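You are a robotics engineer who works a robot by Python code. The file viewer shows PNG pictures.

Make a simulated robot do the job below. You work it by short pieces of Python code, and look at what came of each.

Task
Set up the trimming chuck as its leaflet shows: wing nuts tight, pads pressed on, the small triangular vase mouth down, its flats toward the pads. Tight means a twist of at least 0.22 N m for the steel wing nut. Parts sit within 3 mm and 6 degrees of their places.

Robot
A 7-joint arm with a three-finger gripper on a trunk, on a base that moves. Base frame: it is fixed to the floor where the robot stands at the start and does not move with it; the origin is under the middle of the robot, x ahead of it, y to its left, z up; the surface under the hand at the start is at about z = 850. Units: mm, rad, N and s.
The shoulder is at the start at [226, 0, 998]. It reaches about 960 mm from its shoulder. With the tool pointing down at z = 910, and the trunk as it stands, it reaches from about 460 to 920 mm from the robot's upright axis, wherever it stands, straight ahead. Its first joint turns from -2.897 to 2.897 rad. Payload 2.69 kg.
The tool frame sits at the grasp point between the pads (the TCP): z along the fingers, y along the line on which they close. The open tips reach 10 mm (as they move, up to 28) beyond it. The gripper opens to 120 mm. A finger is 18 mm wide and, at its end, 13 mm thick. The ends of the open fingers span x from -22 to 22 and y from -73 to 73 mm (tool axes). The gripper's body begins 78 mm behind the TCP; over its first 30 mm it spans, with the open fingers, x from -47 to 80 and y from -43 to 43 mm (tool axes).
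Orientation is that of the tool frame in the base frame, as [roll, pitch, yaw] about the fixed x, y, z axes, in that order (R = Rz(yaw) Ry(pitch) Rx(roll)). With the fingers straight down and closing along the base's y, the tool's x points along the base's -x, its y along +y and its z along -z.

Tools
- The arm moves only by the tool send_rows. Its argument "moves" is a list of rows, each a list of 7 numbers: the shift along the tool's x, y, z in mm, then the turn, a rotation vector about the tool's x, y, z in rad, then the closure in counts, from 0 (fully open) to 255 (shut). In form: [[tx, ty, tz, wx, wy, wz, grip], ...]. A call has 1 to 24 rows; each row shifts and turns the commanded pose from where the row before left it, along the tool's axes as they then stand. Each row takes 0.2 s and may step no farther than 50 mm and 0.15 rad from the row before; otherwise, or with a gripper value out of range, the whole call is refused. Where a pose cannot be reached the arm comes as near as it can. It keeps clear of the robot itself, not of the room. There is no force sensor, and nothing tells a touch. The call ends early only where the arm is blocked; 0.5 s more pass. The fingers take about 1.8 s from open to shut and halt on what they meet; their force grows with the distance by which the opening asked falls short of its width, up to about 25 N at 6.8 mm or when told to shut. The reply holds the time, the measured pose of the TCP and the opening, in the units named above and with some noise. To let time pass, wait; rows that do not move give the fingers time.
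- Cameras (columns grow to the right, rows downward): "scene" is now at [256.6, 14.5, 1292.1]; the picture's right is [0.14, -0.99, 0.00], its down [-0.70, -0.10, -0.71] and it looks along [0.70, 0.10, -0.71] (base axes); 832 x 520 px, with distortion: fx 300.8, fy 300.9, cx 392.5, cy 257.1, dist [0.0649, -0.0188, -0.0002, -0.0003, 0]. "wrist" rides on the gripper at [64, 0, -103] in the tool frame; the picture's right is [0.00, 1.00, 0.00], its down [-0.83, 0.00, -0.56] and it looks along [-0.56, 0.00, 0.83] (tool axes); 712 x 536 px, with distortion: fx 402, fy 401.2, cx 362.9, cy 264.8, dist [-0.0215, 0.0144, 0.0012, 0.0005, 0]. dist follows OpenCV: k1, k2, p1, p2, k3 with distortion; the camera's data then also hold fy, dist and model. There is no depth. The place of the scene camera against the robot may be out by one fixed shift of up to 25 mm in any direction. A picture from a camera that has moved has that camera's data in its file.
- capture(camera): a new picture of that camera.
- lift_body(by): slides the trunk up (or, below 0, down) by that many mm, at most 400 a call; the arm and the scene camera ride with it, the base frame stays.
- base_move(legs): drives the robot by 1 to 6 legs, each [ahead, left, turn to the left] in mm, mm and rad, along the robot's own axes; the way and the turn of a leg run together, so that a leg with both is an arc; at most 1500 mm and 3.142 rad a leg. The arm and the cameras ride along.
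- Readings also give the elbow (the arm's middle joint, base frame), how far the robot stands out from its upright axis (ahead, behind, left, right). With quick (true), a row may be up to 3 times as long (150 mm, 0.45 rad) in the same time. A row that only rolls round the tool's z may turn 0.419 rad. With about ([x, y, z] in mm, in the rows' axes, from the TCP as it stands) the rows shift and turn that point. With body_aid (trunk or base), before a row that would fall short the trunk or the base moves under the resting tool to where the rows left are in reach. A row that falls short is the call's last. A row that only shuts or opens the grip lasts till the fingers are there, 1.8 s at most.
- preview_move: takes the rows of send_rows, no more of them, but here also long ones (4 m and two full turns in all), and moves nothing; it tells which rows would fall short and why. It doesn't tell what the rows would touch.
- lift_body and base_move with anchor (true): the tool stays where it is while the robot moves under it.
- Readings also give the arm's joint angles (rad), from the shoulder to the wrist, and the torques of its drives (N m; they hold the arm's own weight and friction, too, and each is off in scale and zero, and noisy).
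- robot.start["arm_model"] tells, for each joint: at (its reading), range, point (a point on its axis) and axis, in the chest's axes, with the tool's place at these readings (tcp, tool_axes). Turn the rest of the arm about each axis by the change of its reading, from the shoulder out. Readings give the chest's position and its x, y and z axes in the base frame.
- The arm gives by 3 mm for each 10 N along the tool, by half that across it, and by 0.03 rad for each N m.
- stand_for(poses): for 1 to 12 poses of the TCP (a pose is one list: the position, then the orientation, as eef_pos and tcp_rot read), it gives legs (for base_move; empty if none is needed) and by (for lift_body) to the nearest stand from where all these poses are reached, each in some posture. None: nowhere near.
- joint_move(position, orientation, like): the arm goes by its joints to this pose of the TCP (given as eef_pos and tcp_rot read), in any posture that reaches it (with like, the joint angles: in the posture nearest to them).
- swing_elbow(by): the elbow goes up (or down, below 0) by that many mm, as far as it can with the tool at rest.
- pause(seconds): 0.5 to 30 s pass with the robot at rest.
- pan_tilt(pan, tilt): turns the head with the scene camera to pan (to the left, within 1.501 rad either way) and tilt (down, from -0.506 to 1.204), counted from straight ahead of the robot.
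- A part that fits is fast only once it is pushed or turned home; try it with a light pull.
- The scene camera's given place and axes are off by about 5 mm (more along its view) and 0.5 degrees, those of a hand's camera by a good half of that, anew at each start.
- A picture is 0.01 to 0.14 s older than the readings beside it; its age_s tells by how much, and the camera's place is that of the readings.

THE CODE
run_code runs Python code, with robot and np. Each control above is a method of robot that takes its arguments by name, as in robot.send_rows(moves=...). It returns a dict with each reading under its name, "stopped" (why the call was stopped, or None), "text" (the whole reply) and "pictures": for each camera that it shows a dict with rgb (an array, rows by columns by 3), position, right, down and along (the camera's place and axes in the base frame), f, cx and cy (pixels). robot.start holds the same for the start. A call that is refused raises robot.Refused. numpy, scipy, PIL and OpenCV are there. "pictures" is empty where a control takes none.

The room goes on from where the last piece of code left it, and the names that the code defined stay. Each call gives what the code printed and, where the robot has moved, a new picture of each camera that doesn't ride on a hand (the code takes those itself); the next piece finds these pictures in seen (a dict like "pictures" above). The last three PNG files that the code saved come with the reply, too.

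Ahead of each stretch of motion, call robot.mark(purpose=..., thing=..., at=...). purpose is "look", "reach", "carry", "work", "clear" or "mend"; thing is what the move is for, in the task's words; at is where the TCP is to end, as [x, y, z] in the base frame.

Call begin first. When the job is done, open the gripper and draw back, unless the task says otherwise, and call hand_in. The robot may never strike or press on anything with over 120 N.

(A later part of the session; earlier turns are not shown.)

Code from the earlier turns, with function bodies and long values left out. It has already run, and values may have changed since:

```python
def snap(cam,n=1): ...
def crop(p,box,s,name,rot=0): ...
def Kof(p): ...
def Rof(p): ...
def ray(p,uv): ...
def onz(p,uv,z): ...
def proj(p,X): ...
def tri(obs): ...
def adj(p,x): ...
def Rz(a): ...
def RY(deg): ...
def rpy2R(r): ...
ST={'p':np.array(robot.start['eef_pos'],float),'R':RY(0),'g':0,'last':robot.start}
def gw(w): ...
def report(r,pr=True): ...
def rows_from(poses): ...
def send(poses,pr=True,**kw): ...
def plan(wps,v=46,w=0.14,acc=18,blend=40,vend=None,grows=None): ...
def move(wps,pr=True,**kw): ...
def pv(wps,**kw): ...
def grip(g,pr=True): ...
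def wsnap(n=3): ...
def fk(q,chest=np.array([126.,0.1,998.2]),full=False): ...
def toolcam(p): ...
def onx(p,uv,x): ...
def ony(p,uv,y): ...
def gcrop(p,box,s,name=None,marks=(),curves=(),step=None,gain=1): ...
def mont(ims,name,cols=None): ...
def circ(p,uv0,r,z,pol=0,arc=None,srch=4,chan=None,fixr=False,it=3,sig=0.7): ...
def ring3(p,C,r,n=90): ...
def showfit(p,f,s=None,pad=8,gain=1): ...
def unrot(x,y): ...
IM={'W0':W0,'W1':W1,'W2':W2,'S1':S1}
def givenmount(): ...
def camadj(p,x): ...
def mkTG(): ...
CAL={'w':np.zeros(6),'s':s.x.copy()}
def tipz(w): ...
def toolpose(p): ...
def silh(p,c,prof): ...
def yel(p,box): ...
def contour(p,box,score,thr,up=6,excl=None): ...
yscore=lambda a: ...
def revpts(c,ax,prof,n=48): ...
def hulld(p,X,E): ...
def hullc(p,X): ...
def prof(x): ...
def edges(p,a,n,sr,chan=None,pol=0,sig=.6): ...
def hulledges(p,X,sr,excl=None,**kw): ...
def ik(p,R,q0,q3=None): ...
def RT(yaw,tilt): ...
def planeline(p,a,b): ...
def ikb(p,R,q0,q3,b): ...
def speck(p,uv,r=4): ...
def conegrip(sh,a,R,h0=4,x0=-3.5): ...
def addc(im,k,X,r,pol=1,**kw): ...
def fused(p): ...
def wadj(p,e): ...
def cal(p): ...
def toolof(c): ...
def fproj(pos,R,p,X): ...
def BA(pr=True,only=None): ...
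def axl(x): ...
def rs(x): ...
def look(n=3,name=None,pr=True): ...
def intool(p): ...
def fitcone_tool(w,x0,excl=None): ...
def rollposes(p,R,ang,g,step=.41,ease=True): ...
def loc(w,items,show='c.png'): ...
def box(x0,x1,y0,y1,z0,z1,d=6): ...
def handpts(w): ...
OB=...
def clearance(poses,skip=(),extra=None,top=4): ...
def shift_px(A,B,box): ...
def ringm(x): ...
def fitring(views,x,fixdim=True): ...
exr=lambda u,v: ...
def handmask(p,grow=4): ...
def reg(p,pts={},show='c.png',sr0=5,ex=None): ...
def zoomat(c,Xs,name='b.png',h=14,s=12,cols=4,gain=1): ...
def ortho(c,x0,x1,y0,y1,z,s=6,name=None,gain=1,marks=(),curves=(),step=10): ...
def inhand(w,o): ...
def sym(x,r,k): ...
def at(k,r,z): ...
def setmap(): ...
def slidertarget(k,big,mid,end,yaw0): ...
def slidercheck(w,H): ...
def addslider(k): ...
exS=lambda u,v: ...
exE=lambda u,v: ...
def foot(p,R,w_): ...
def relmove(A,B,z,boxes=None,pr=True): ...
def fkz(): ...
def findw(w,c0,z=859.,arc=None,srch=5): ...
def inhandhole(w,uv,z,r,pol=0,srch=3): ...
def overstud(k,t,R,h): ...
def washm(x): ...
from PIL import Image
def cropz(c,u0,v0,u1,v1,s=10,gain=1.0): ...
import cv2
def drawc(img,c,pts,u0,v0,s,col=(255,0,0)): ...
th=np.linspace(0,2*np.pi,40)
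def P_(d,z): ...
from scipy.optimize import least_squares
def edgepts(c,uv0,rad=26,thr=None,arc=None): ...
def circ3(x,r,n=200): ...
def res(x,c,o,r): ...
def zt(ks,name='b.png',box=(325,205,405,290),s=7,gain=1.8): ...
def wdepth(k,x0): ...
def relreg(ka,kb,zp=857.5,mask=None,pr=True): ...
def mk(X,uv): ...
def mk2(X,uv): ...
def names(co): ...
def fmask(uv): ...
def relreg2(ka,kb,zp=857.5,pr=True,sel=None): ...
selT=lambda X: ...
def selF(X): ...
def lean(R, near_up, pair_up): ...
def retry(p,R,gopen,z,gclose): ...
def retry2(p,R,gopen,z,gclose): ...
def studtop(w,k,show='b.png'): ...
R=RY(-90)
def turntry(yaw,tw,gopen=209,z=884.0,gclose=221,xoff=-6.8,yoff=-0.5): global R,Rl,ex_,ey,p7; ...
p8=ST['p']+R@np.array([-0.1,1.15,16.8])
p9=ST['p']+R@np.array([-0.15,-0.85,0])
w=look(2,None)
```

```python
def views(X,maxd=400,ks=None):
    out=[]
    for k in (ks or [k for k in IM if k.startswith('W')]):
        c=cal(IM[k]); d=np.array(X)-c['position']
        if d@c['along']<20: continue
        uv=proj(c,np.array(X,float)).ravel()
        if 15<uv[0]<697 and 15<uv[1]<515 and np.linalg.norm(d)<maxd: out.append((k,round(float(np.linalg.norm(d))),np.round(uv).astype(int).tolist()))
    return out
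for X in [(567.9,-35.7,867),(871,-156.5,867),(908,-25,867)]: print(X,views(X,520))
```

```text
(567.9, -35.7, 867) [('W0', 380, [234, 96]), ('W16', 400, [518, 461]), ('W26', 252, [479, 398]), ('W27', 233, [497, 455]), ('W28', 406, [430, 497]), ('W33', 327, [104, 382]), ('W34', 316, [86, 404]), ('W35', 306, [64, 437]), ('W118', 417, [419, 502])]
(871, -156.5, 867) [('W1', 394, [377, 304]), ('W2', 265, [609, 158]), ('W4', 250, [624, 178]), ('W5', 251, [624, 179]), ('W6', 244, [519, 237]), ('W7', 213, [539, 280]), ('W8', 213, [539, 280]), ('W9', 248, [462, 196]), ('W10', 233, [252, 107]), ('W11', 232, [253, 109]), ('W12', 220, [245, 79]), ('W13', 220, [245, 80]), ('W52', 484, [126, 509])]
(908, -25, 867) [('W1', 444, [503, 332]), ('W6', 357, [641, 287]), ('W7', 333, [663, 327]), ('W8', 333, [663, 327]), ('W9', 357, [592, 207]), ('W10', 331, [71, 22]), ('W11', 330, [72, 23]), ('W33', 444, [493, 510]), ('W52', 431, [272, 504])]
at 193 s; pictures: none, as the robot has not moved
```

```python
def zviews(X,ks,name='b.png',half=32,out=420,cols=4,gain=1.2,marks=None):
    ims=[]
    for k in ks:
        c=cal(IM[k]) if k.startswith('W') else IM[k]; X=np.array(X,float); uv=proj(c,X).ravel(); d=np.linalg.norm(X-c['position'])
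        h=half*c['f']/d; s=out/(2*h)
        M=np.array([[s,0,out/2-s*uv[0]],[0,s,out/2-s*uv[1]]])
        im=cv2.warpAffine(np.clip(c['rgb']*gain,0,255).astype(np.uint8),M,(out,out),flags=cv2.INTER_CUBIC)
        if marks is not None:
            for q in proj(c,np.array(marks,float)).reshape(-1,2): cv2.circle(im,(int(round(s*q[0]+M[0,2])),int(round(s*q[1]+M[1,2]))),2,(255,0,0),-1)
        if k.startswith('W'): im=np.ascontiguousarray(im[::-1,::-1])
        cv2.putText(im,k,(5,18),0,.6,(255,255,0),2); ims.append(im)
    while len(ims)%cols: ims.append(np.zeros_like(ims[0]))
    Image.fromarray(np.vstack([np.hstack(ims[i:i+cols]) for i in range(0,len(ims),cols)])).save(name)
zviews((567.9,-35.7,867),['W26','W27','W33','W118'],'a.png',marks=[(567.9,-35.7,867)])
zviews((871,-156.5,867),['W2','W4','W6','W7','W9','W10','W12','W1'],'b.png',marks=[(871,-156.5,867)])
zviews((908,-25,867),['W1','W6','W7','W9','W10','W11','W33','W52'],'c.png',half=50,marks=[(908,-25,867)])
```

```text
at 193 s; pictures: a.png, b.png, c.png
```

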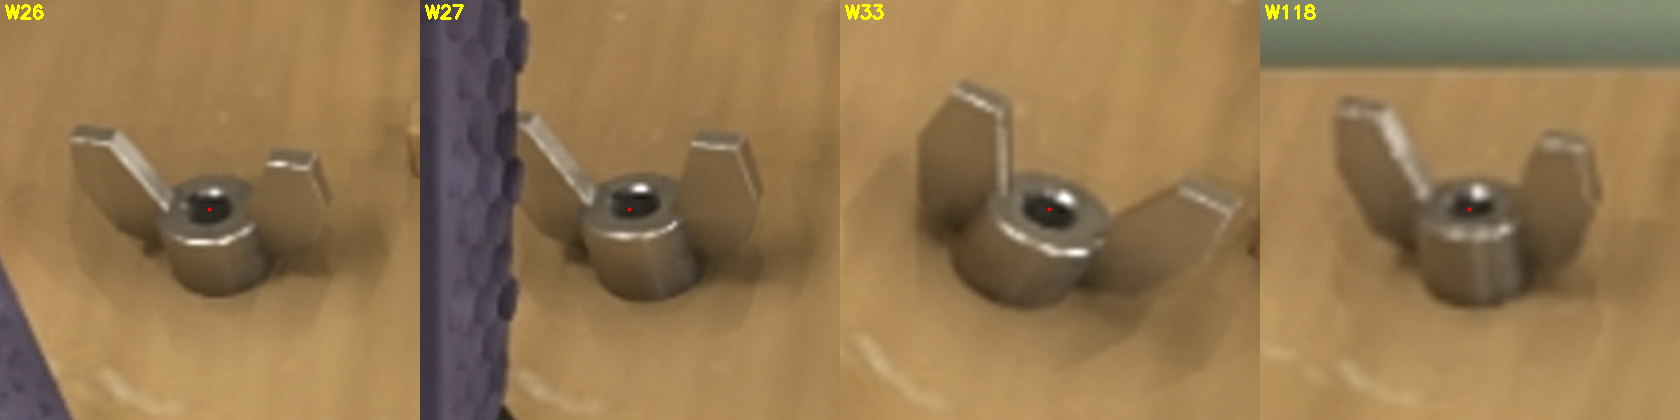

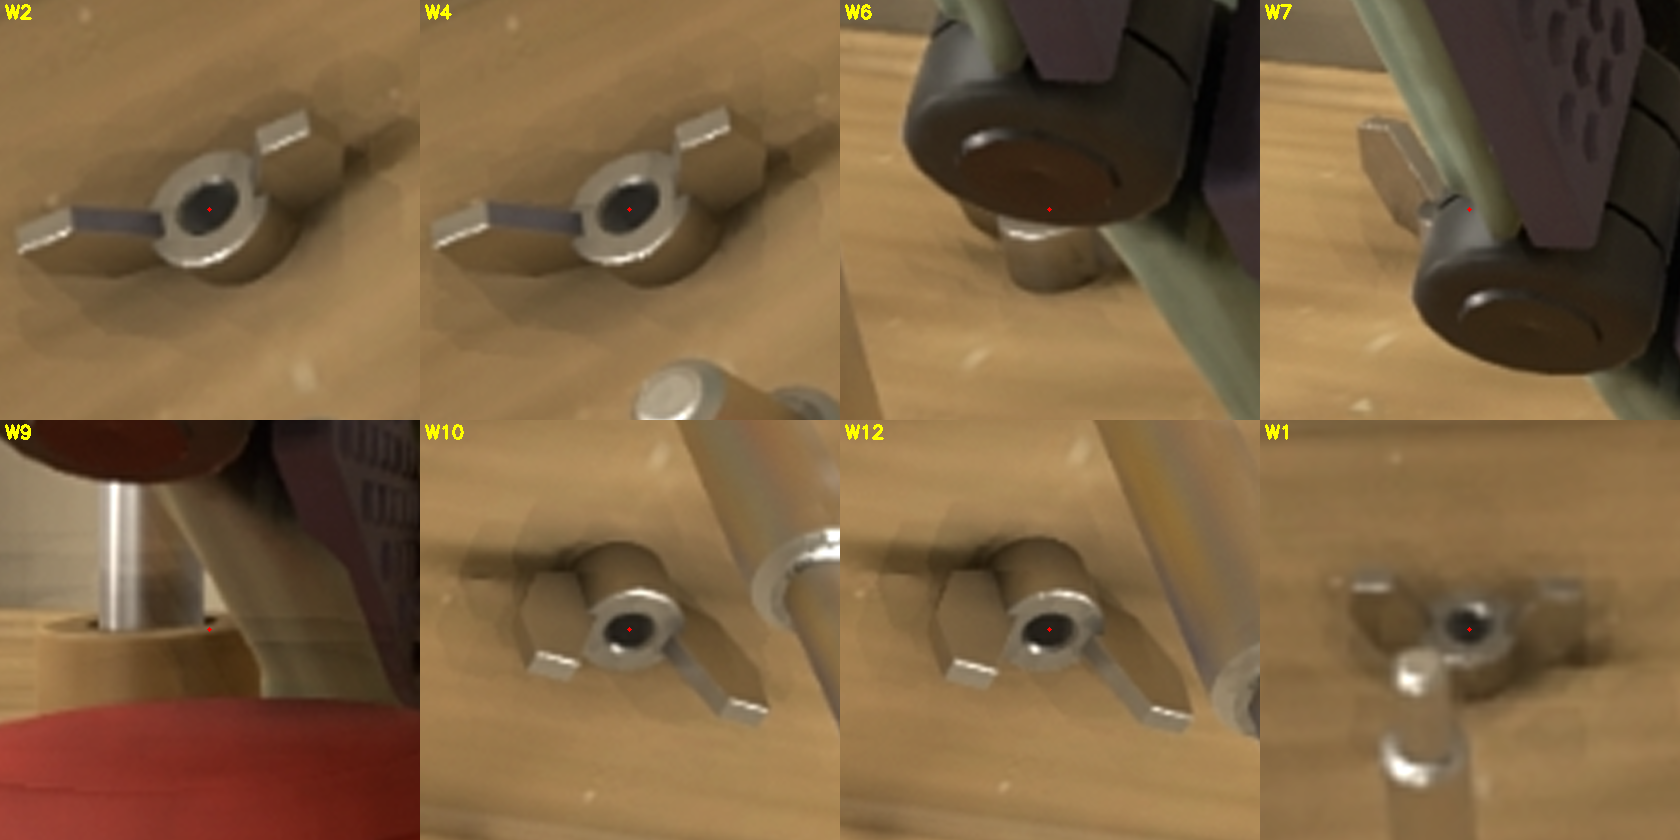

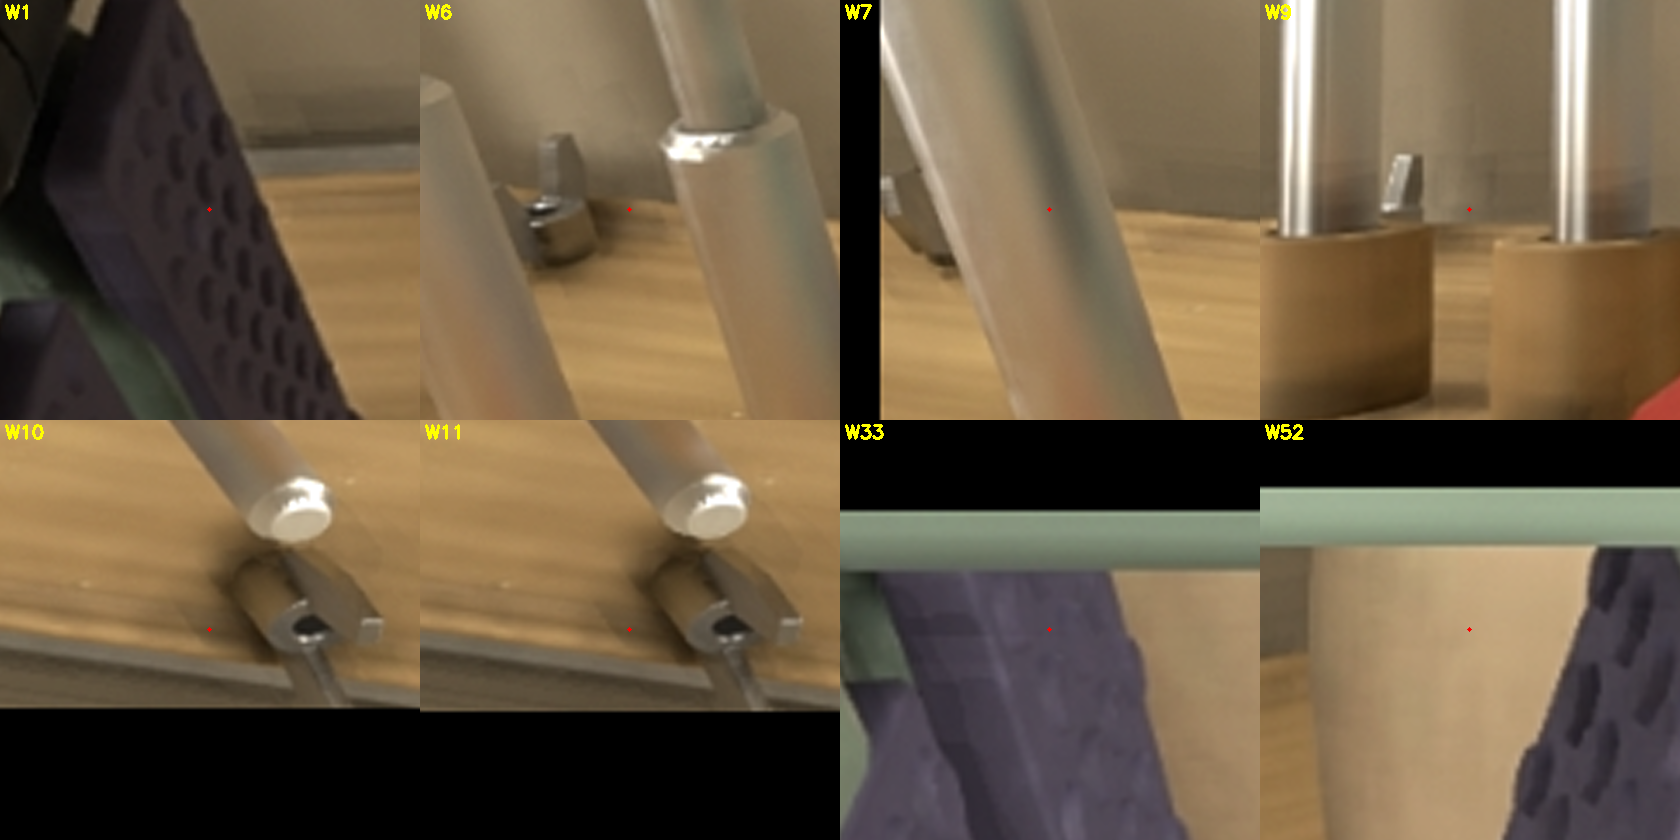

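```python
def untile(k,X,px,half=32,out=420):
    c=cal(IM[k]) if k.startswith('W') else IM[k]; X=np.array(X,float); uv=proj(c,X).ravel(); d=np.linalg.norm(X-c['position']); s=out/(2*half*c['f']/d)
    q=np.array(px,float)
    if k.startswith('W'): q=out-1-q
    return c,uv+(q-out/2)/s
def tri2(obs):
    def r(X): return np.concatenate([proj(c,X).ravel()-uv for c,uv in obs])
    X0=onz(obs[0][0],obs[0][1][None],870.)[0]
    f=least_squares(r,X0); return f.x,np.round(f.fun,1)
X=(567.9,-35.7,867)
for nm,o in [('hole',[('W26',(208,206)),('W33',(210,208)),('W118',(213,205)),('W27',(216,203))]),('L',[('W26',(95,133)),('W33',(141,95)),('W118',(102,105))]),('R',[('W26',(290,158)),('W33',(370,194)),('W118',(304,139)),('W27',(299,141))])]:
    print('n1',nm,*tri2([untile(k,X,p_) for k,p_ in o]))
X=(871,-156.5,867)
for nm,o in [('hole',[('W4',(208,205)),('W12',(209,210))]),('a',[('W4',(41,226)),('W12',(330,298))]),('b',[('W4',(283,127)),('W12',(132,252))])]:
    print('n2',nm,*tri2([untile(k,X,p_) for k,p_ in o]))
X=(908,-25,867)
for nm,o in [('hole',[('W6',(121,207)),('W10',(309,206))]),('far',[('W6',(137,136)),('W9',(148,157))]),('near',[('W6',(75,187)),('W10',(370,208))])]:
    print('n3',nm,*tri2([untile(k,X,p_,50) for k,p_ in o]))
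print([k for k in IM if not k.startswith('W')])
```

```text
n1 hole [567.77 -36.97 866.75] [-1.   0.3 -0.3  0.5  0.1 -0.2  0.9 -0.6]
n1 L [581.65 -38.35 877.  ] [ 0.  -0.2 -0.3  0.5  0.1 -0.6]
n1 R [553.93 -34.4  876.88] [-0.8  0.3 -0.4  0.6 -0.  -0.5  0.9 -0.5]
n2 hole [ 871.76 -156.23  866.57] [ 0.1 -0.3  0.3 -0.2]
n2 a [ 871.14 -142.98  877.84] [ 0.2 -0.5  0.4 -0.2]
n2 b [ 870.42 -170.38  877.13] [ 0.3 -0.6  0.6 -0.3]
n3 hole [900.91 -11.55 868.69] [ 0.1 -0.1  0.1 -0.1]
n3 far [916.41  -0.39 876.78] [ 0.2  0.1 -0.2 -0.2]
n3 near [891.37 -13.82 876.23] [ 1.8 -1.   1.4 -1.3]
['S1', 'S4', 'S5', 'S7']
at 193 s; pictures: none, as the robot has not moved
```

```python
robot.mark(purpose='clear',thing='washer 3',at=list(np.round(ST['p']+[0,0,30],1)))
grip(gw(30),pr=False)
w=look(1,None); zt(['W121',w['id']],'c.png',gain=1.2)
R=RY(-8.1); ex_,ey=R[:,0],R[:,1]
N1=np.array([567.8,-36.5,0]); p0=N1-0.6*ey-np.array([1.2,.1,0])
robot.mark(purpose='reach',thing='wing nut 1',at=list(np.round(P_(0,888),1)))
pa=ST['p'].copy(); g30=gw(30)
wps=[(np.r_[pa[:2],948],None,None),(P_(0,945)+[-8,25,0],R,g30),(P_(0,912),R,g30)]
ps=plan(wps,blend=25); clearance(ps[2:],skip=('tray',)); pv(wps,blend=25)
send(ps)
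w=look(3,'a.png')
def nutfit(w,X,show='b.png',r=7.2):
    f=circ(w,np.array(X,float),3.3,X[2],srch=4); tp,tR=toolof(w); t=(np.array(f['c'])-tp)@tR
    print('hole',np.round(f['c'],2),'r %.2f rms %.2f'%(f['r'],f['rms']),'uv',np.round(f['uv'],1),'in tool',np.round(t,2))
    u,v=int(f['uv'][0]),int(f['uv'][1]); im=cropz(w,u-45,v-55,u+45,v+65,8,1.3)
    for r_ in (f['r'],r): drawc(im,w,np.array(f['c'])+r_*np.c_[np.cos(th),np.sin(th),0*th],u-45,v-55,8)
    drawc(im,w,[np.array(f['c'])+tR[:,0]*d_+[0,0,10.2] for d_ in (-17,-14,-11,11,14,17)],u-45,v-55,8,(0,255,0))
    Image.fromarray(im[::-1,::-1]).save(show); return t,f
t,f=nutfit(w,(567.8,-36.5,866.8))
```

```text
W122 tool [468.15 255.3  917.35] err [ 1.11 -1.27  0.5 ] rot [ 0.26 -0.16  0.03]
clear: [('nut1', 4.0), ('red1', 24.4), ('studN', 25.2), ('slN1', 31.0)]
13 rows; every row is in reach
t 196.8 p [568.1 -37.1 911.8] err [ 1.58  0.09 -0.2 ] rot err deg [ 0.38  0.   -0.07] w 30.1 g 191 
   q [0.908, 1.751, -1.197, 2.25, -1.189, 1.733, -1.592] tq [-0.88, 12.13, 8.33, -4.11, -0.05, -0.17, 0.01] stop None
W123 tool [567.71 -37.44 911.97] err [ 1.2  -0.25 -0.03] rot [ 0.35  0.03 -0.02]
hole [568.26 -35.48 866.8 ] r 3.67 rms 0.09 uv [369.3 208.3] in tool [-0.33  1.75 45.18]
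at 197 s; pictures: scene, c.png, a.png, b.png
```

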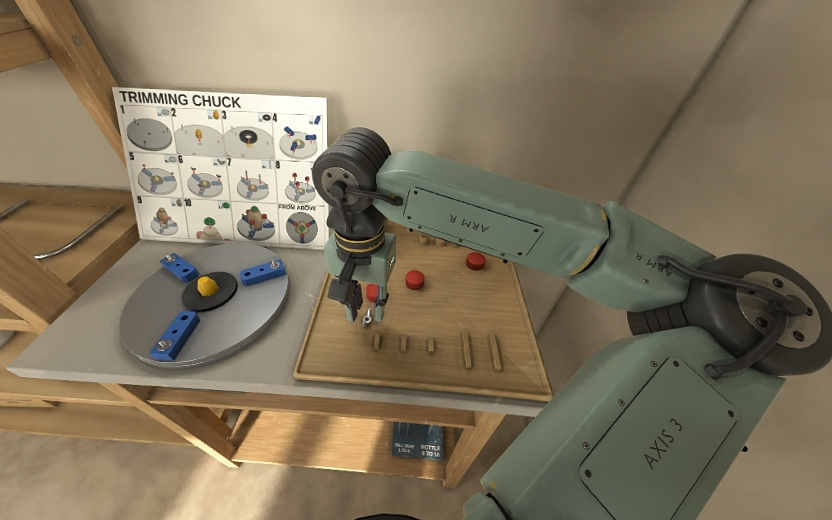

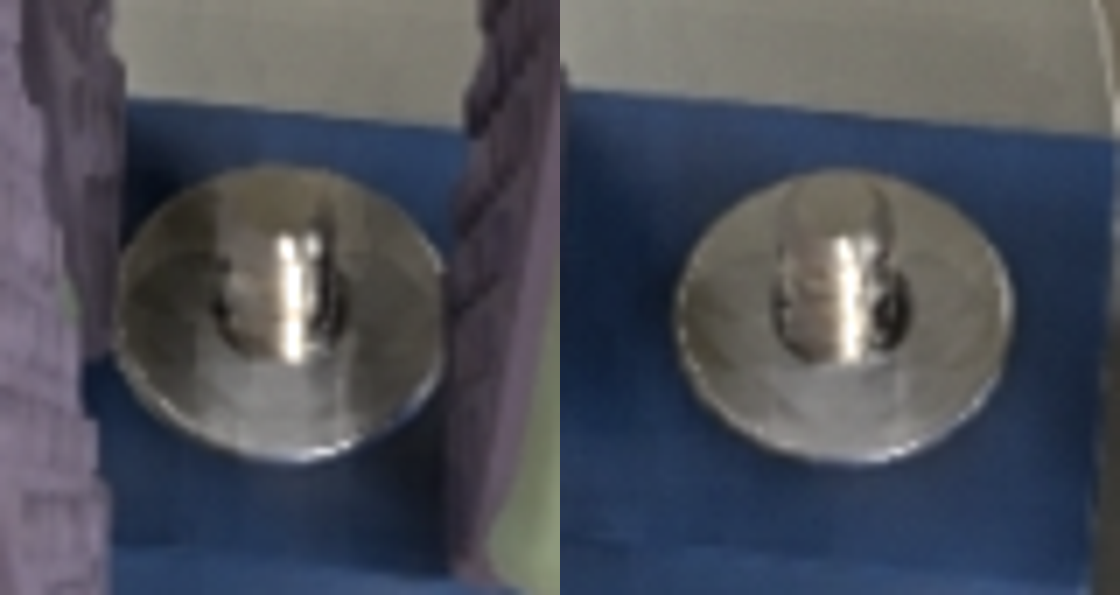

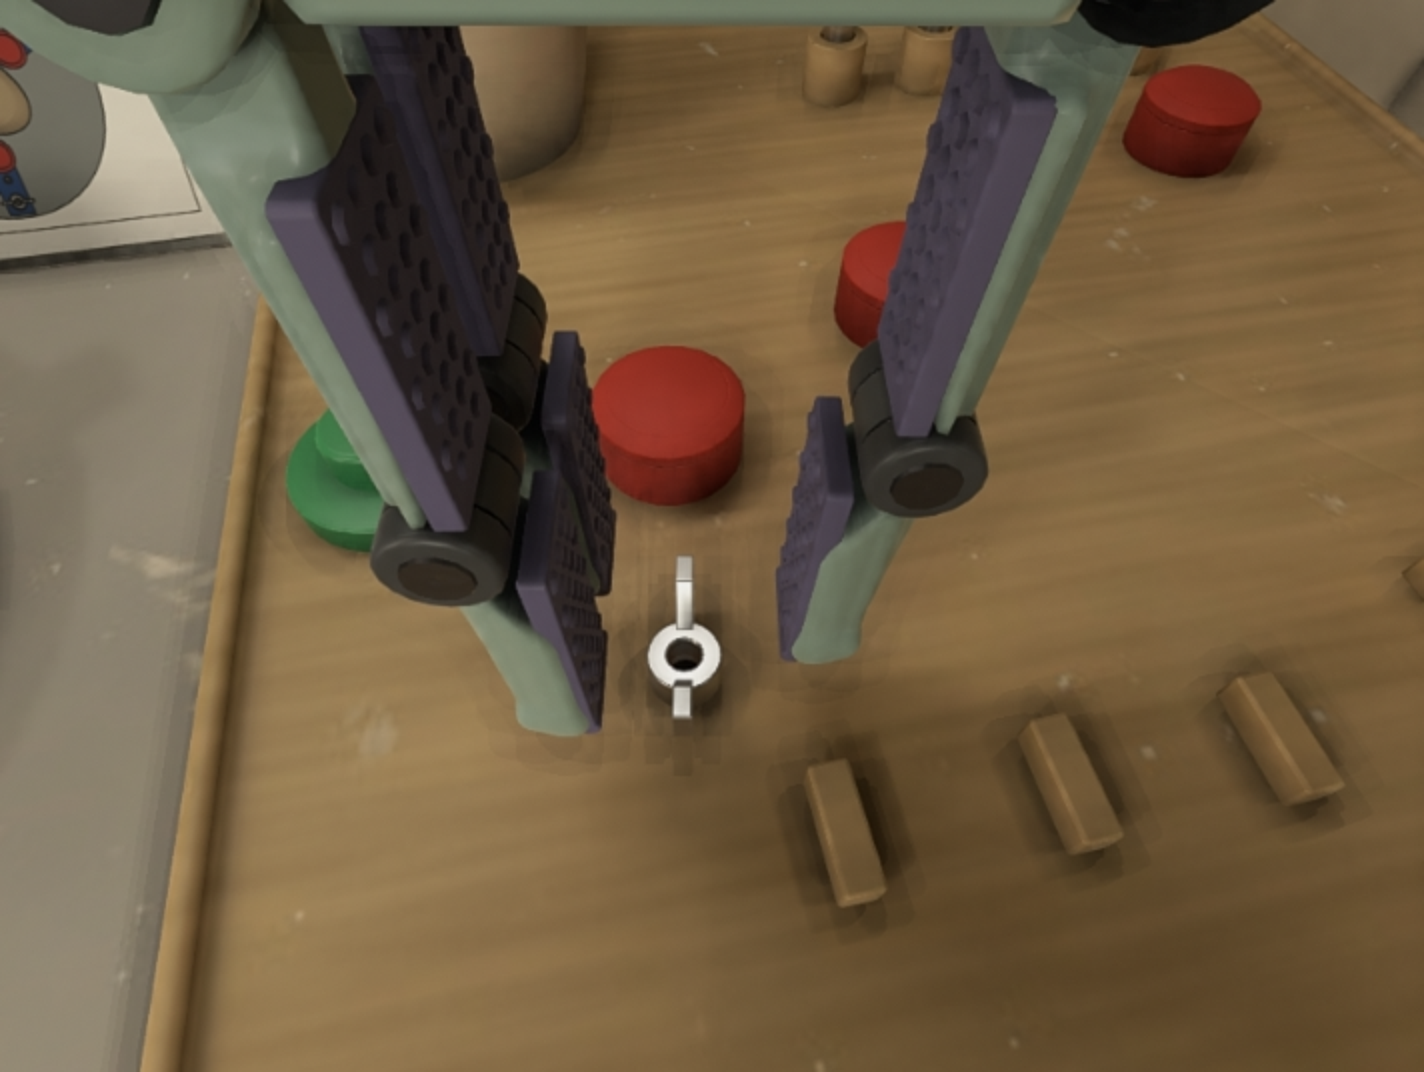

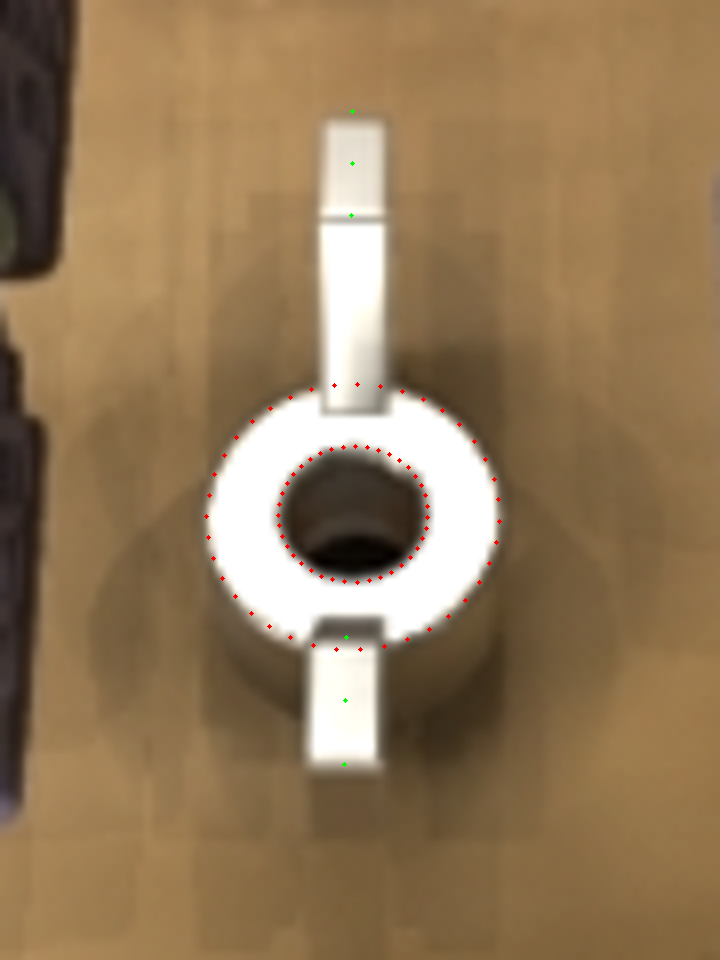

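```python
p0=ST['p']+R@np.array([-0.3,1.15,0])
move([(P_(0,887.4),R,None)],v=16)
grip(255)
w=look(3,'a.png'); tp,tR=toolof(w); t,f=nutfit(w,np.r_[(tp+0.6*ey)[:2],866.8])
```

```text
t 197.5 p [567.8 -36.6 888.3] err [ 0.83 -0.5   0.9 ] rot err deg [0.11 0.16 0.04] w 30.1 g 191 
   q [0.908, 1.723, -1.255, 2.278, -1.244, 1.705, -1.583] tq [0.42, 11.83, 8.8, -3.57, 0.01, -0.15, 0.03] stop None
t 198.5 p [567.8 -36.6 888.4] err [ 0.83 -0.5   1.  ] rot err deg [0.16 0.04 0.04] w 14.3 g 255 
   q [0.908, 1.723, -1.255, 2.278, -1.244, 1.703, -1.583] tq [-0.39, 11.91, 8.5, -3.55, 0.05, -0.08, 0.05] stop None
W124 tool [567.51 -36.36 888.26] err [ 0.53 -0.26  0.86] rot [0.19 0.02 0.05]
hole [568.28 -36.17 866.8 ] r 3.74 rms 0.11 uv [365.8 239.5] in tool [-0.75  0.23 21.46]
at 199 s; pictures: scene, a.png, b.png
```

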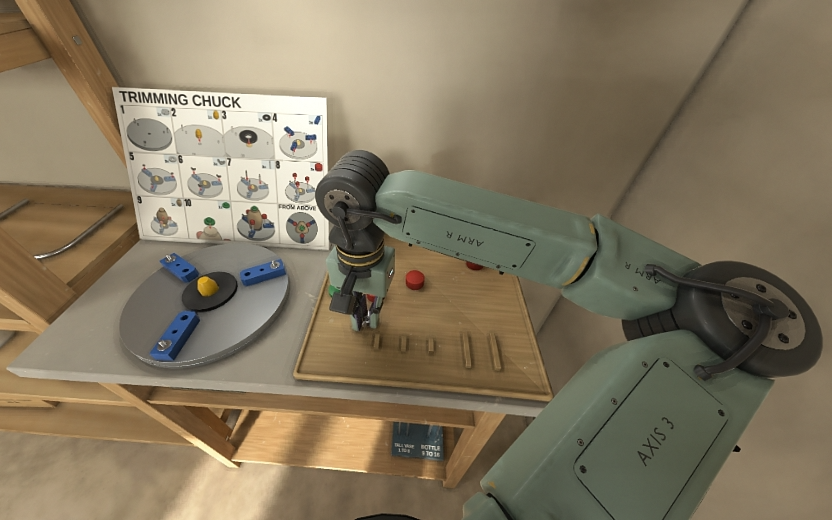

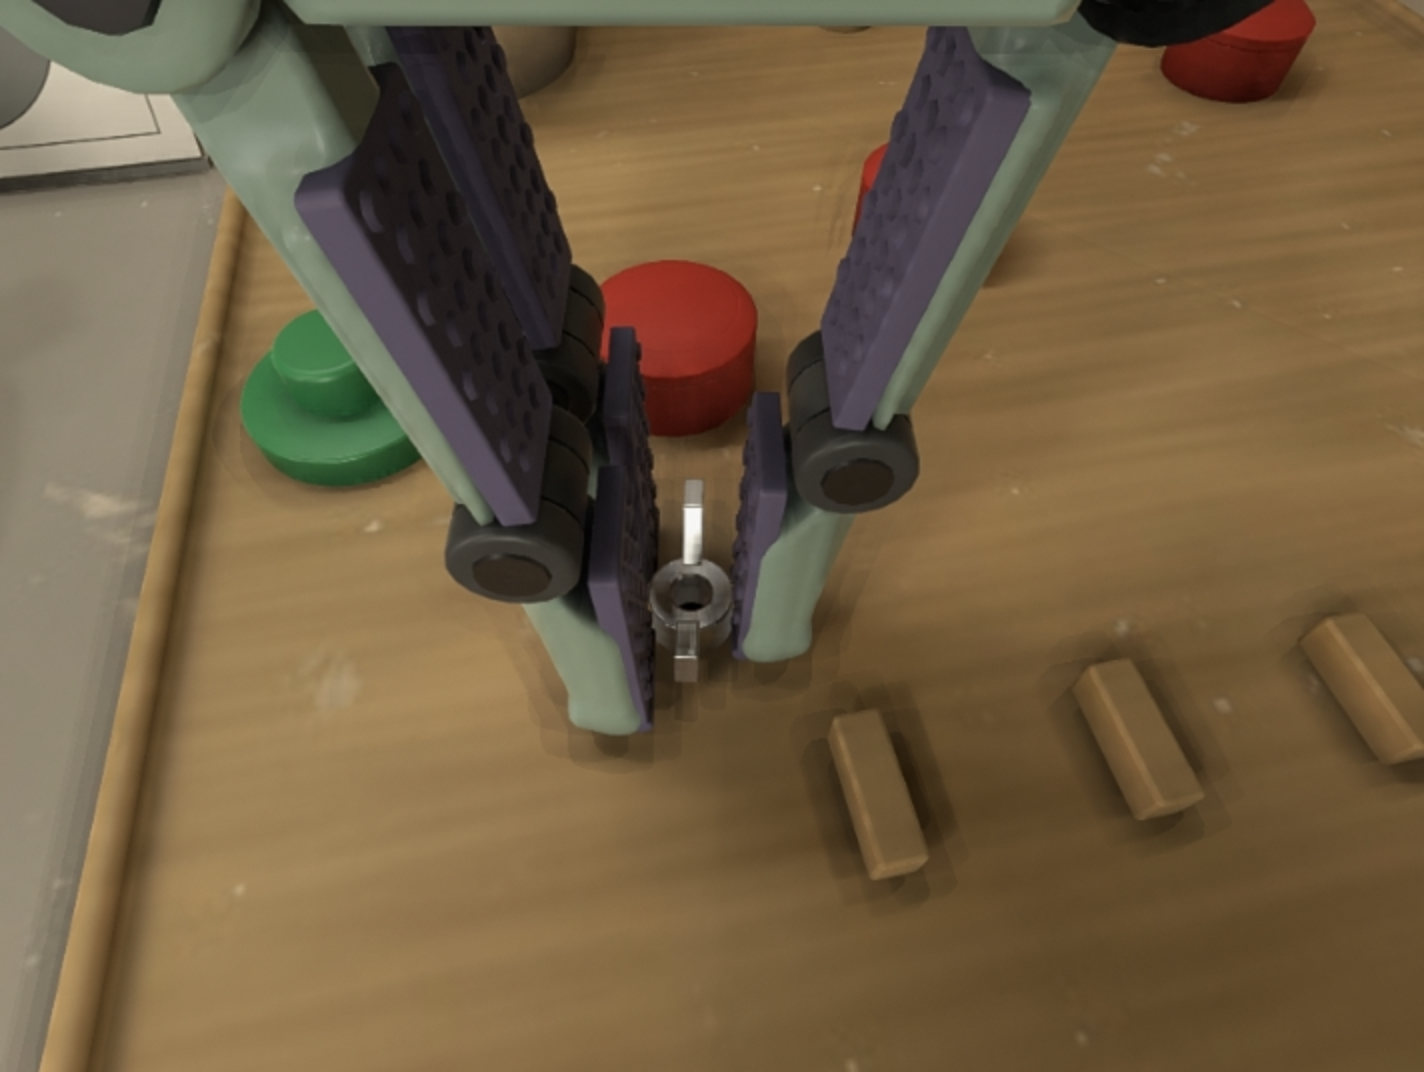

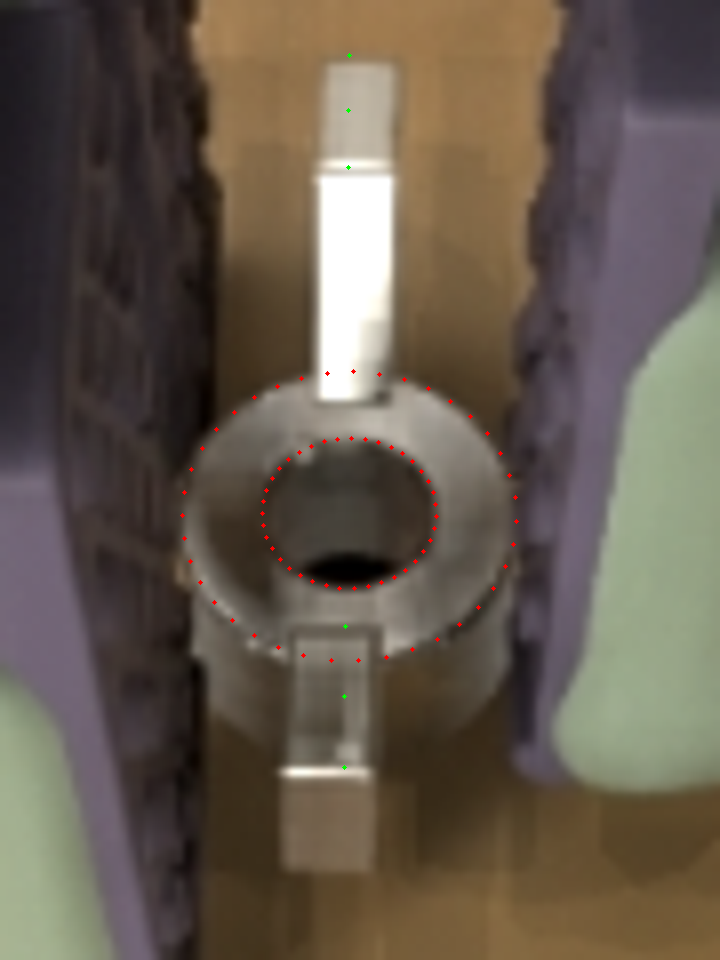

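```python
tN=np.array([-0.5,0.25,30.7]); KN='N'
R=RY(92)
tg=overstud('N',tN,R,18)-np.array([.6,-.5,1.5]); print(tg)
robot.mark(purpose='carry',thing='wing nut 1',at=list(np.round(tg-[0,0,19],1)))
pa=ST['p'].copy()
wps=[(np.r_[pa[:2]+[-2,6],935],None,None),(np.r_[tg[:2]+[8,-22],958],RY(85),None),(tg,R,None)]
ps=plan(wps,blend=22); clearance(ps[2:],skip=('tray','nut1')); pv(wps,blend=22)
send(ps); OB.pop('nut1',None)
w=look(3,'a.png'); tp,tR=toolof(w)
w2=reg(w,show=None)
print(ST['last']['elbow'])
X=np.array(CAL['X']['studN']); zviews(X,[w['id']],'b.png',half=28,out=900,cols=1,gain=1.3,marks=np.r_[X+2*np.c_[np.cos(th),np.sin(th),0*th],X-[0,0,10.1]+9*np.c_[np.cos(th),np.sin(th),0*th]])
```

```text
[468.52 248.59 947.35]
clear: [('studN', 21.1), ('slN2', 32.6), ('slN3', 32.6), ('slN4', 32.6)]
16 rows; every row is in reach
t 202.2 p [469.3 248.1 950. ] err [ 0.78 -0.49  2.65] rot err deg [0.17 0.04 0.11] w 14.0 g 255 
   q [-0.016, 1.826, -1.255, 1.895, -1.222, 1.775, -2.759] tq [-0.42, 13.74, 9.65, -3.88, 0.03, 0.06, 0.04] stop None
W125 tool [468.63 248.09 949.46] err [ 0.12 -0.5   2.11] rot [0.16 0.05 0.09]
reg W125 adj [ 0.13 -0.19 -0.16] [-0.01  0.   -0.01] n 56 med px 0.24 pts [] 
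  tool [468.77 247.89 949.31] err [ 0.25 -0.7   1.96] [0.15 0.05 0.08]
[581.7, -84.8, 1097.0]
at 202 s; pictures: scene, a.png, b.png
```

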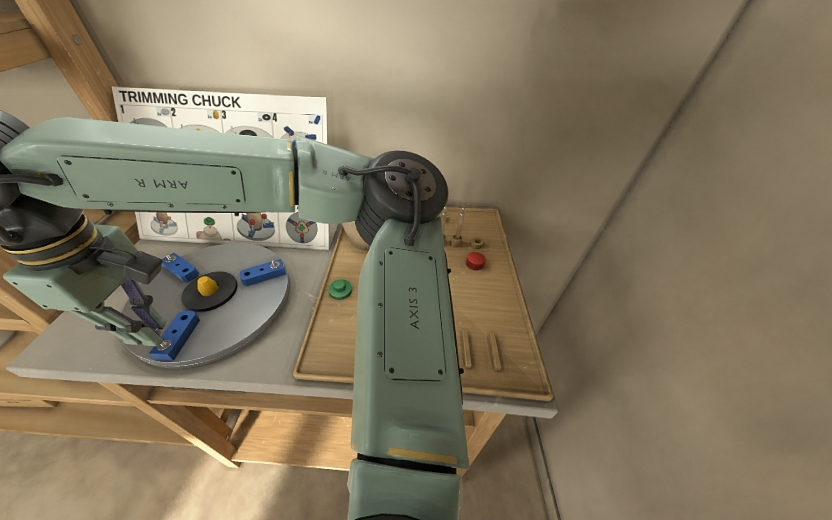

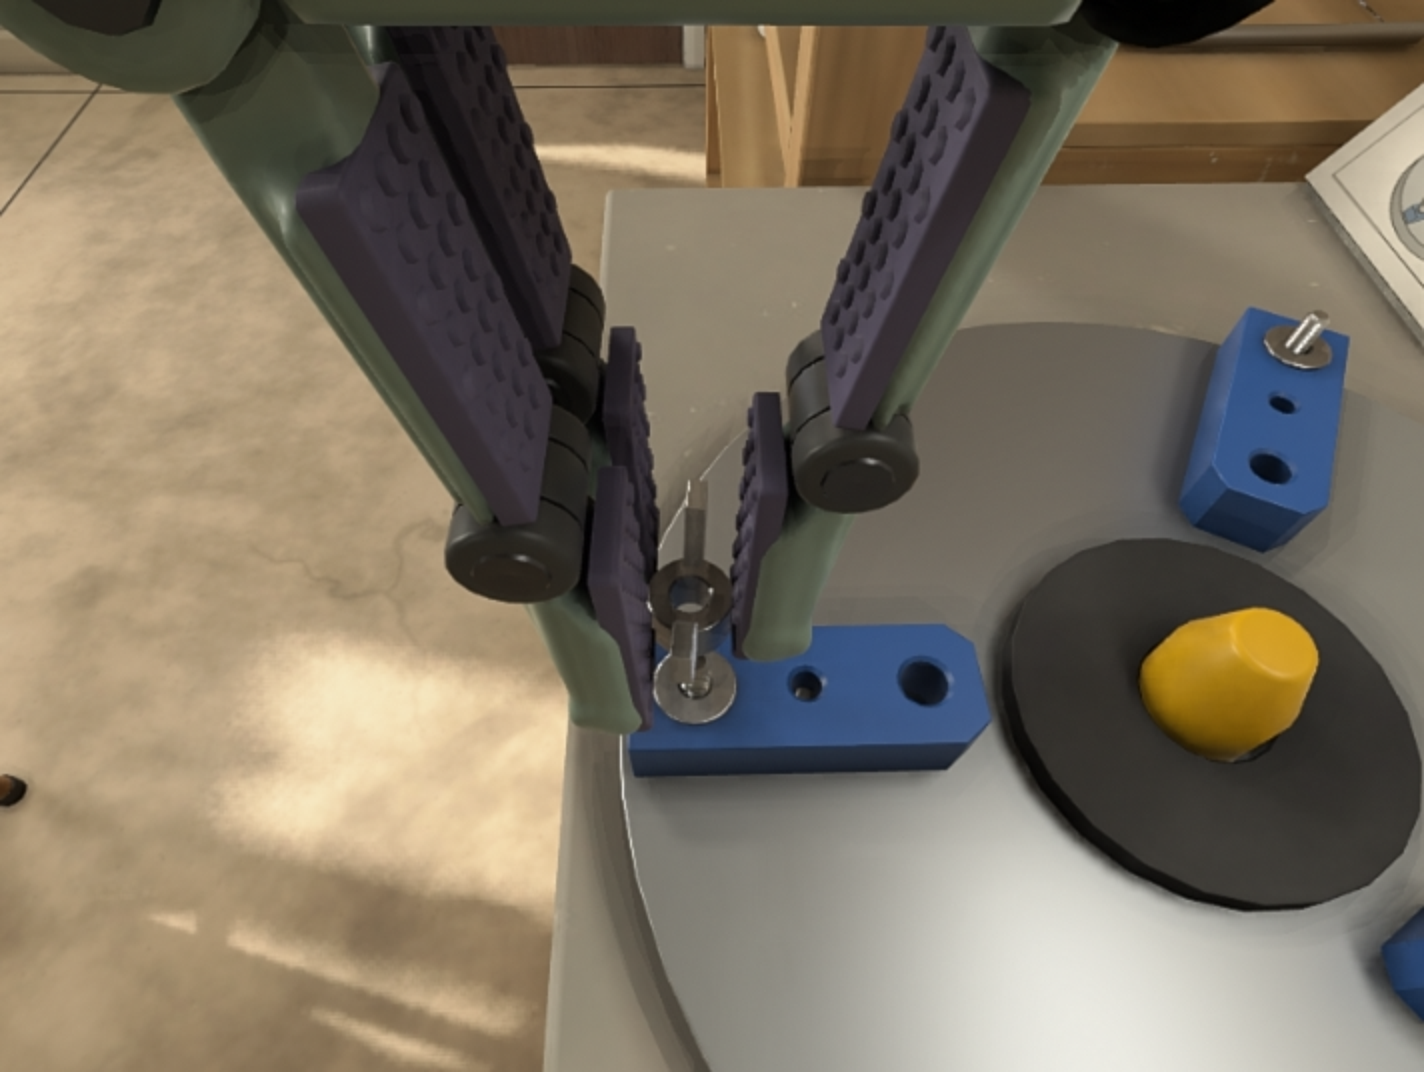

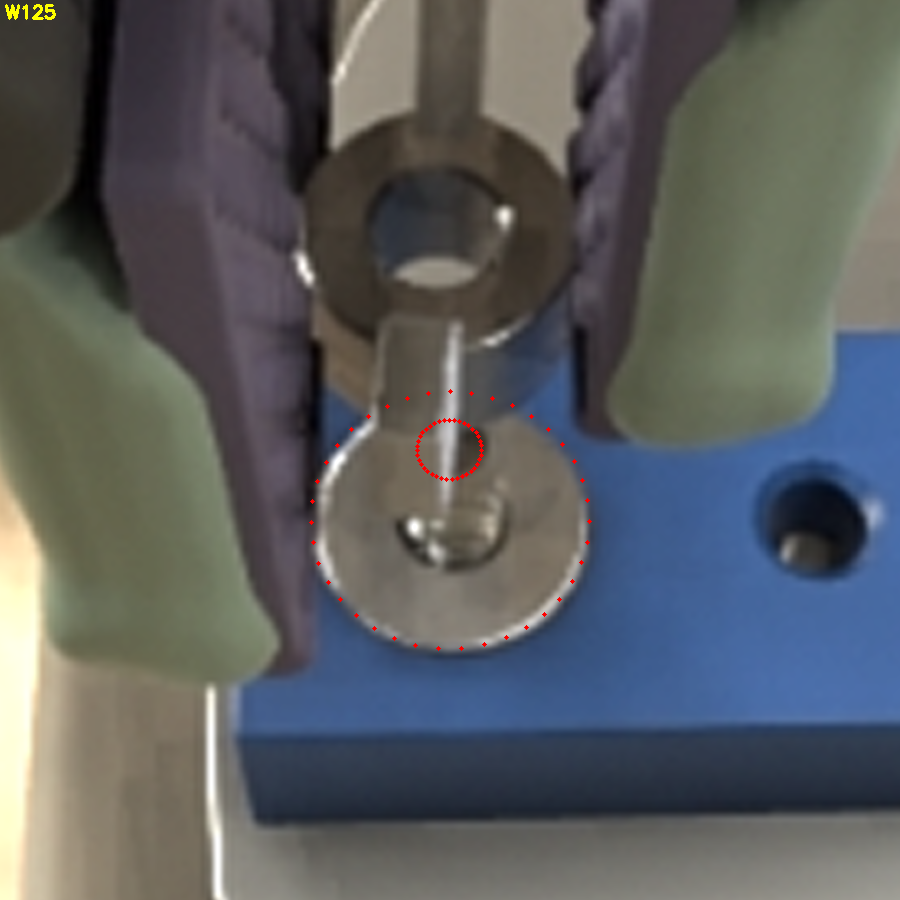

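```python
w=cal(IM['W125']); tp,tR=toolof(w)
f=inhandhole(w,(365.8,239.5),21.3,3.7,srch=3); print(np.round(f['t'],2),f['r'],f['rms'])
ts=(X-tp)@tR; print('stud in tool',np.round(ts,2))
d=ts-np.r_[f['t'][:2],30.7]; print(d)
p1=ST['p']+R@np.r_[d[:2],d[2]-1.5]
print(p1)
move([(p1,R,None)],v=12)
w=look(2,None); reg(w,show=None); w=cal(IM[w['id']]); tp,tR=toolof(w); print('stud in tool',np.round((X-tp)@tR,2))
zviews(X,[w['id']],'b.png',half=28,out=900,cols=1,gain=1.3,marks=np.r_[X+2*np.c_[np.cos(th),np.sin(th),0*th],X-[0,0,10.1]+9*np.c_[np.cos(th),np.sin(th),0*th]])
```

```text
[-0.47  0.43 21.3 ] 3.8027238973870925 0.18511138059129104
stud in tool [-0.55 -0.15 49.16]
[-0.08 -0.58 18.46]
[469.1  248.69 930.39]
t 202.9 p [469.7 248.  931.9] err [ 0.6  -0.69  1.51] rot err deg [0.17 0.1  0.05] w 14.0 g 255 
   q [-0.01, 1.805, -1.279, 1.918, -1.248, 1.754, -2.756] tq [-0.23, 13.58, 9.82, -3.71, -0.06, -0.16, 0.01] stop None
W126 tool [468.92 247.74 931.74] err [-0.17 -0.95  1.35] rot [0.13 0.1  0.08]
reg W126 adj [ 0.15 -0.14 -0.09] [ 0.   -0.   -0.01] n 49 med px 0.33 pts [] 
  tool [469.07 247.61 931.65] err [-0.02 -1.08  1.26] [0.14 0.1  0.07]
stud in tool [-0.9   0.13 31.5 ]
at 203 s; pictures: scene, b.png
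```

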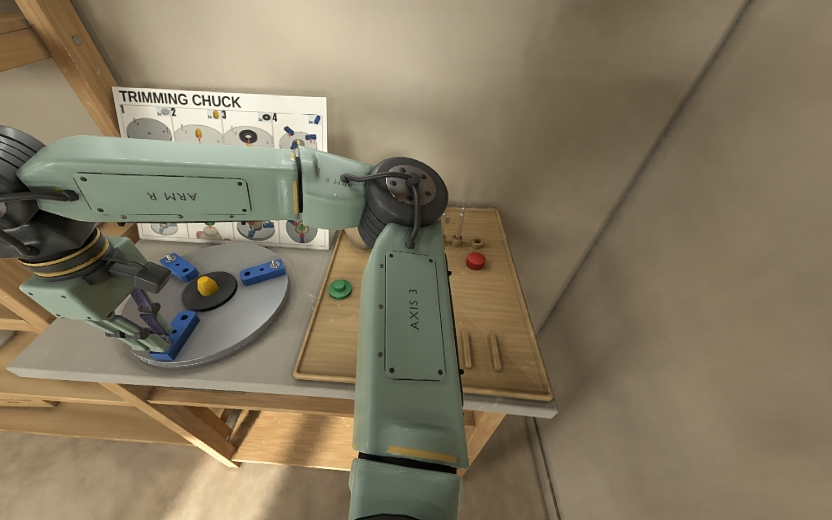

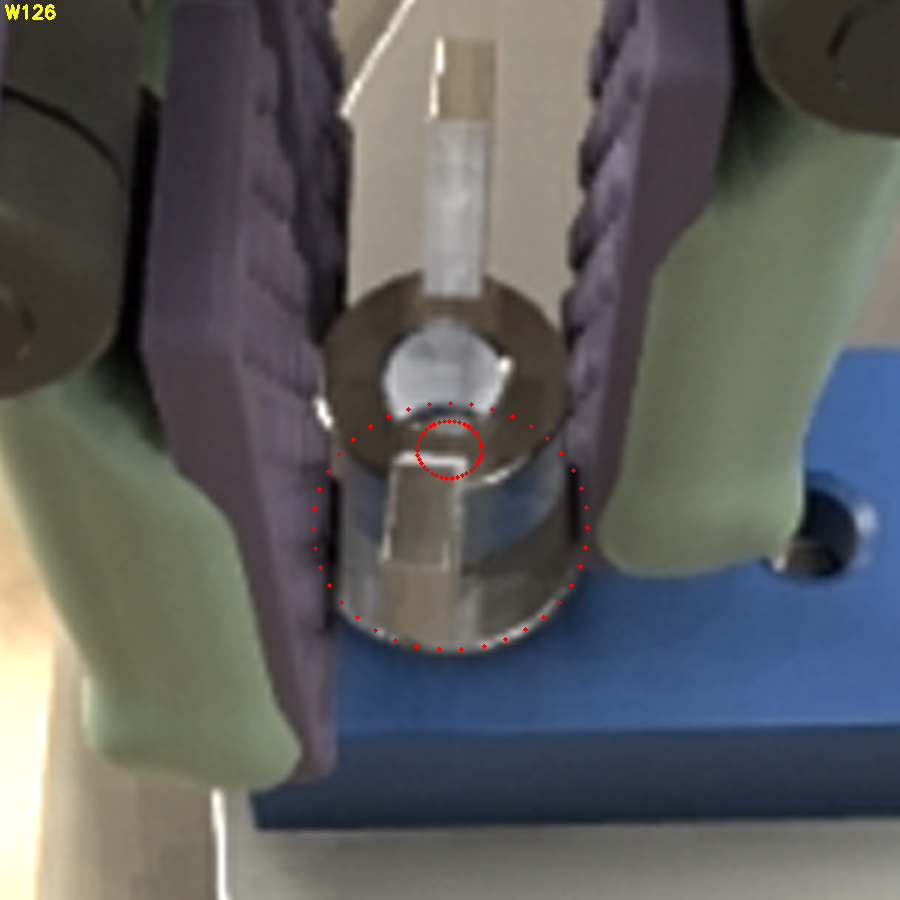

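```python
p1=ST['p']+R@np.array([-0.35,-0.25,0])
send([(p1+[0,0,-1.2],R,255),(p1+[0,0,-3],R,255),(p1+[0,0,-5],R,255)])
def lk(k='N',show='b.png',n=2):
    w=look(n,None,pr=False); reg(w,show=None); w=cal(IM[w['id']]); tp,tR=toolof(w); X=np.array(CAL['X']['stud'+k])
    print('stud in tool',np.round((X-tp)@tR,2),'q7',ST['last']['joint angles'][6],'tq7',ST['last']['joint torques'][6])
    if show: zviews(tp+tR@np.array([0,0,26.]),[w['id']],show,half=26,out=800,cols=1,gain=1.3)
    return w
w=lk()
```

```text
t 203.7 p [470.  248.2 929. ] err [ 0.67 -0.85  3.61] rot err deg [0.17 0.04 0.05] w 14.0 g 255 
   q [-0.009, 1.798, -1.288, 1.923, -1.255, 1.747, -2.754] tq [-0.17, 13.67, 10.09, -3.1, -0.08, -0.14, 0.07] stop None
reg W127 adj [ 0.21 -0.3  -1.46] [-0.02  0.03 -0.01] n 48 med px 0.34 pts [] 
  tool [469.36 247.9  927.08] err [ 0.03 -1.15  1.69] [0.12 0.05 0.08]
stud in tool [-0.64  0.47 26.93] q7 -2.754 tq7 0.07
at 204 s; pictures: scene, b.png
```

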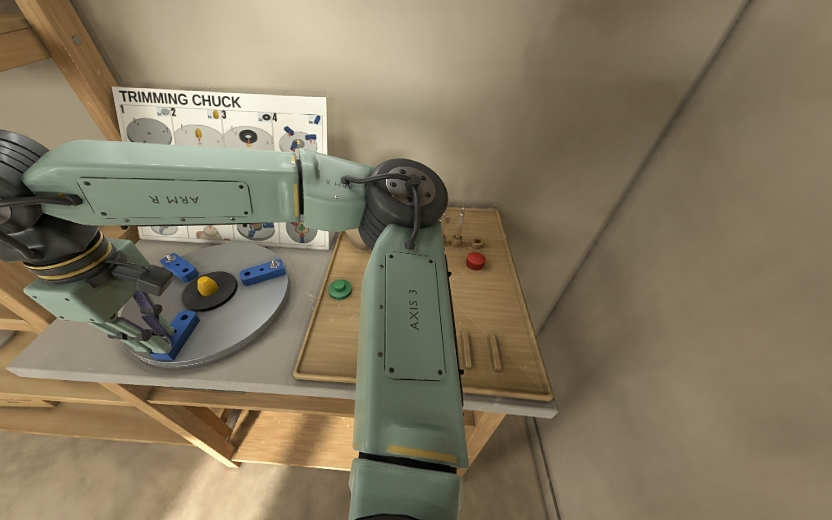

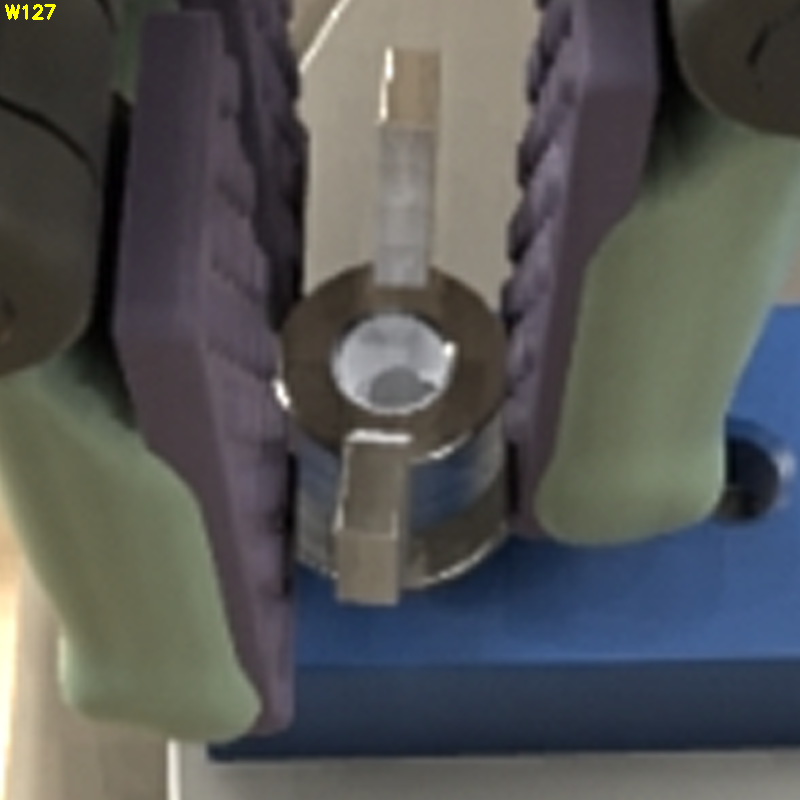

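```python
p1=ST['p'].copy()
send([(p1+[0,0,-1.5],R,255),(p1+[0,0,-3],R,255)])
w=lk()
```

```text
t 204.3 p [469.7 249.3 925.6] err [0.37 0.25 3.21] rot err deg [0.17 0.04 0.11] w 14.0 g 255 
   q [-0.009, 1.796, -1.292, 1.925, -1.26, 1.745, -2.754] tq [-0.51, 13.22, 8.52, -3.32, 0.06, -0.02, 0.01] stop None
reg W128 adj [-0.02 -0.29 -1.  ] [-0.02  0.04 -0.01] n 46 med px 0.39 pts [] 
  tool [469.58 248.54 925.22] err [ 0.24 -0.51  2.83] [0.1  0.04 0.11]
stud in tool [-0.02  0.71 25.07] q7 -2.754 tq7 0.01
at 204 s; pictures: scene, b.png
```

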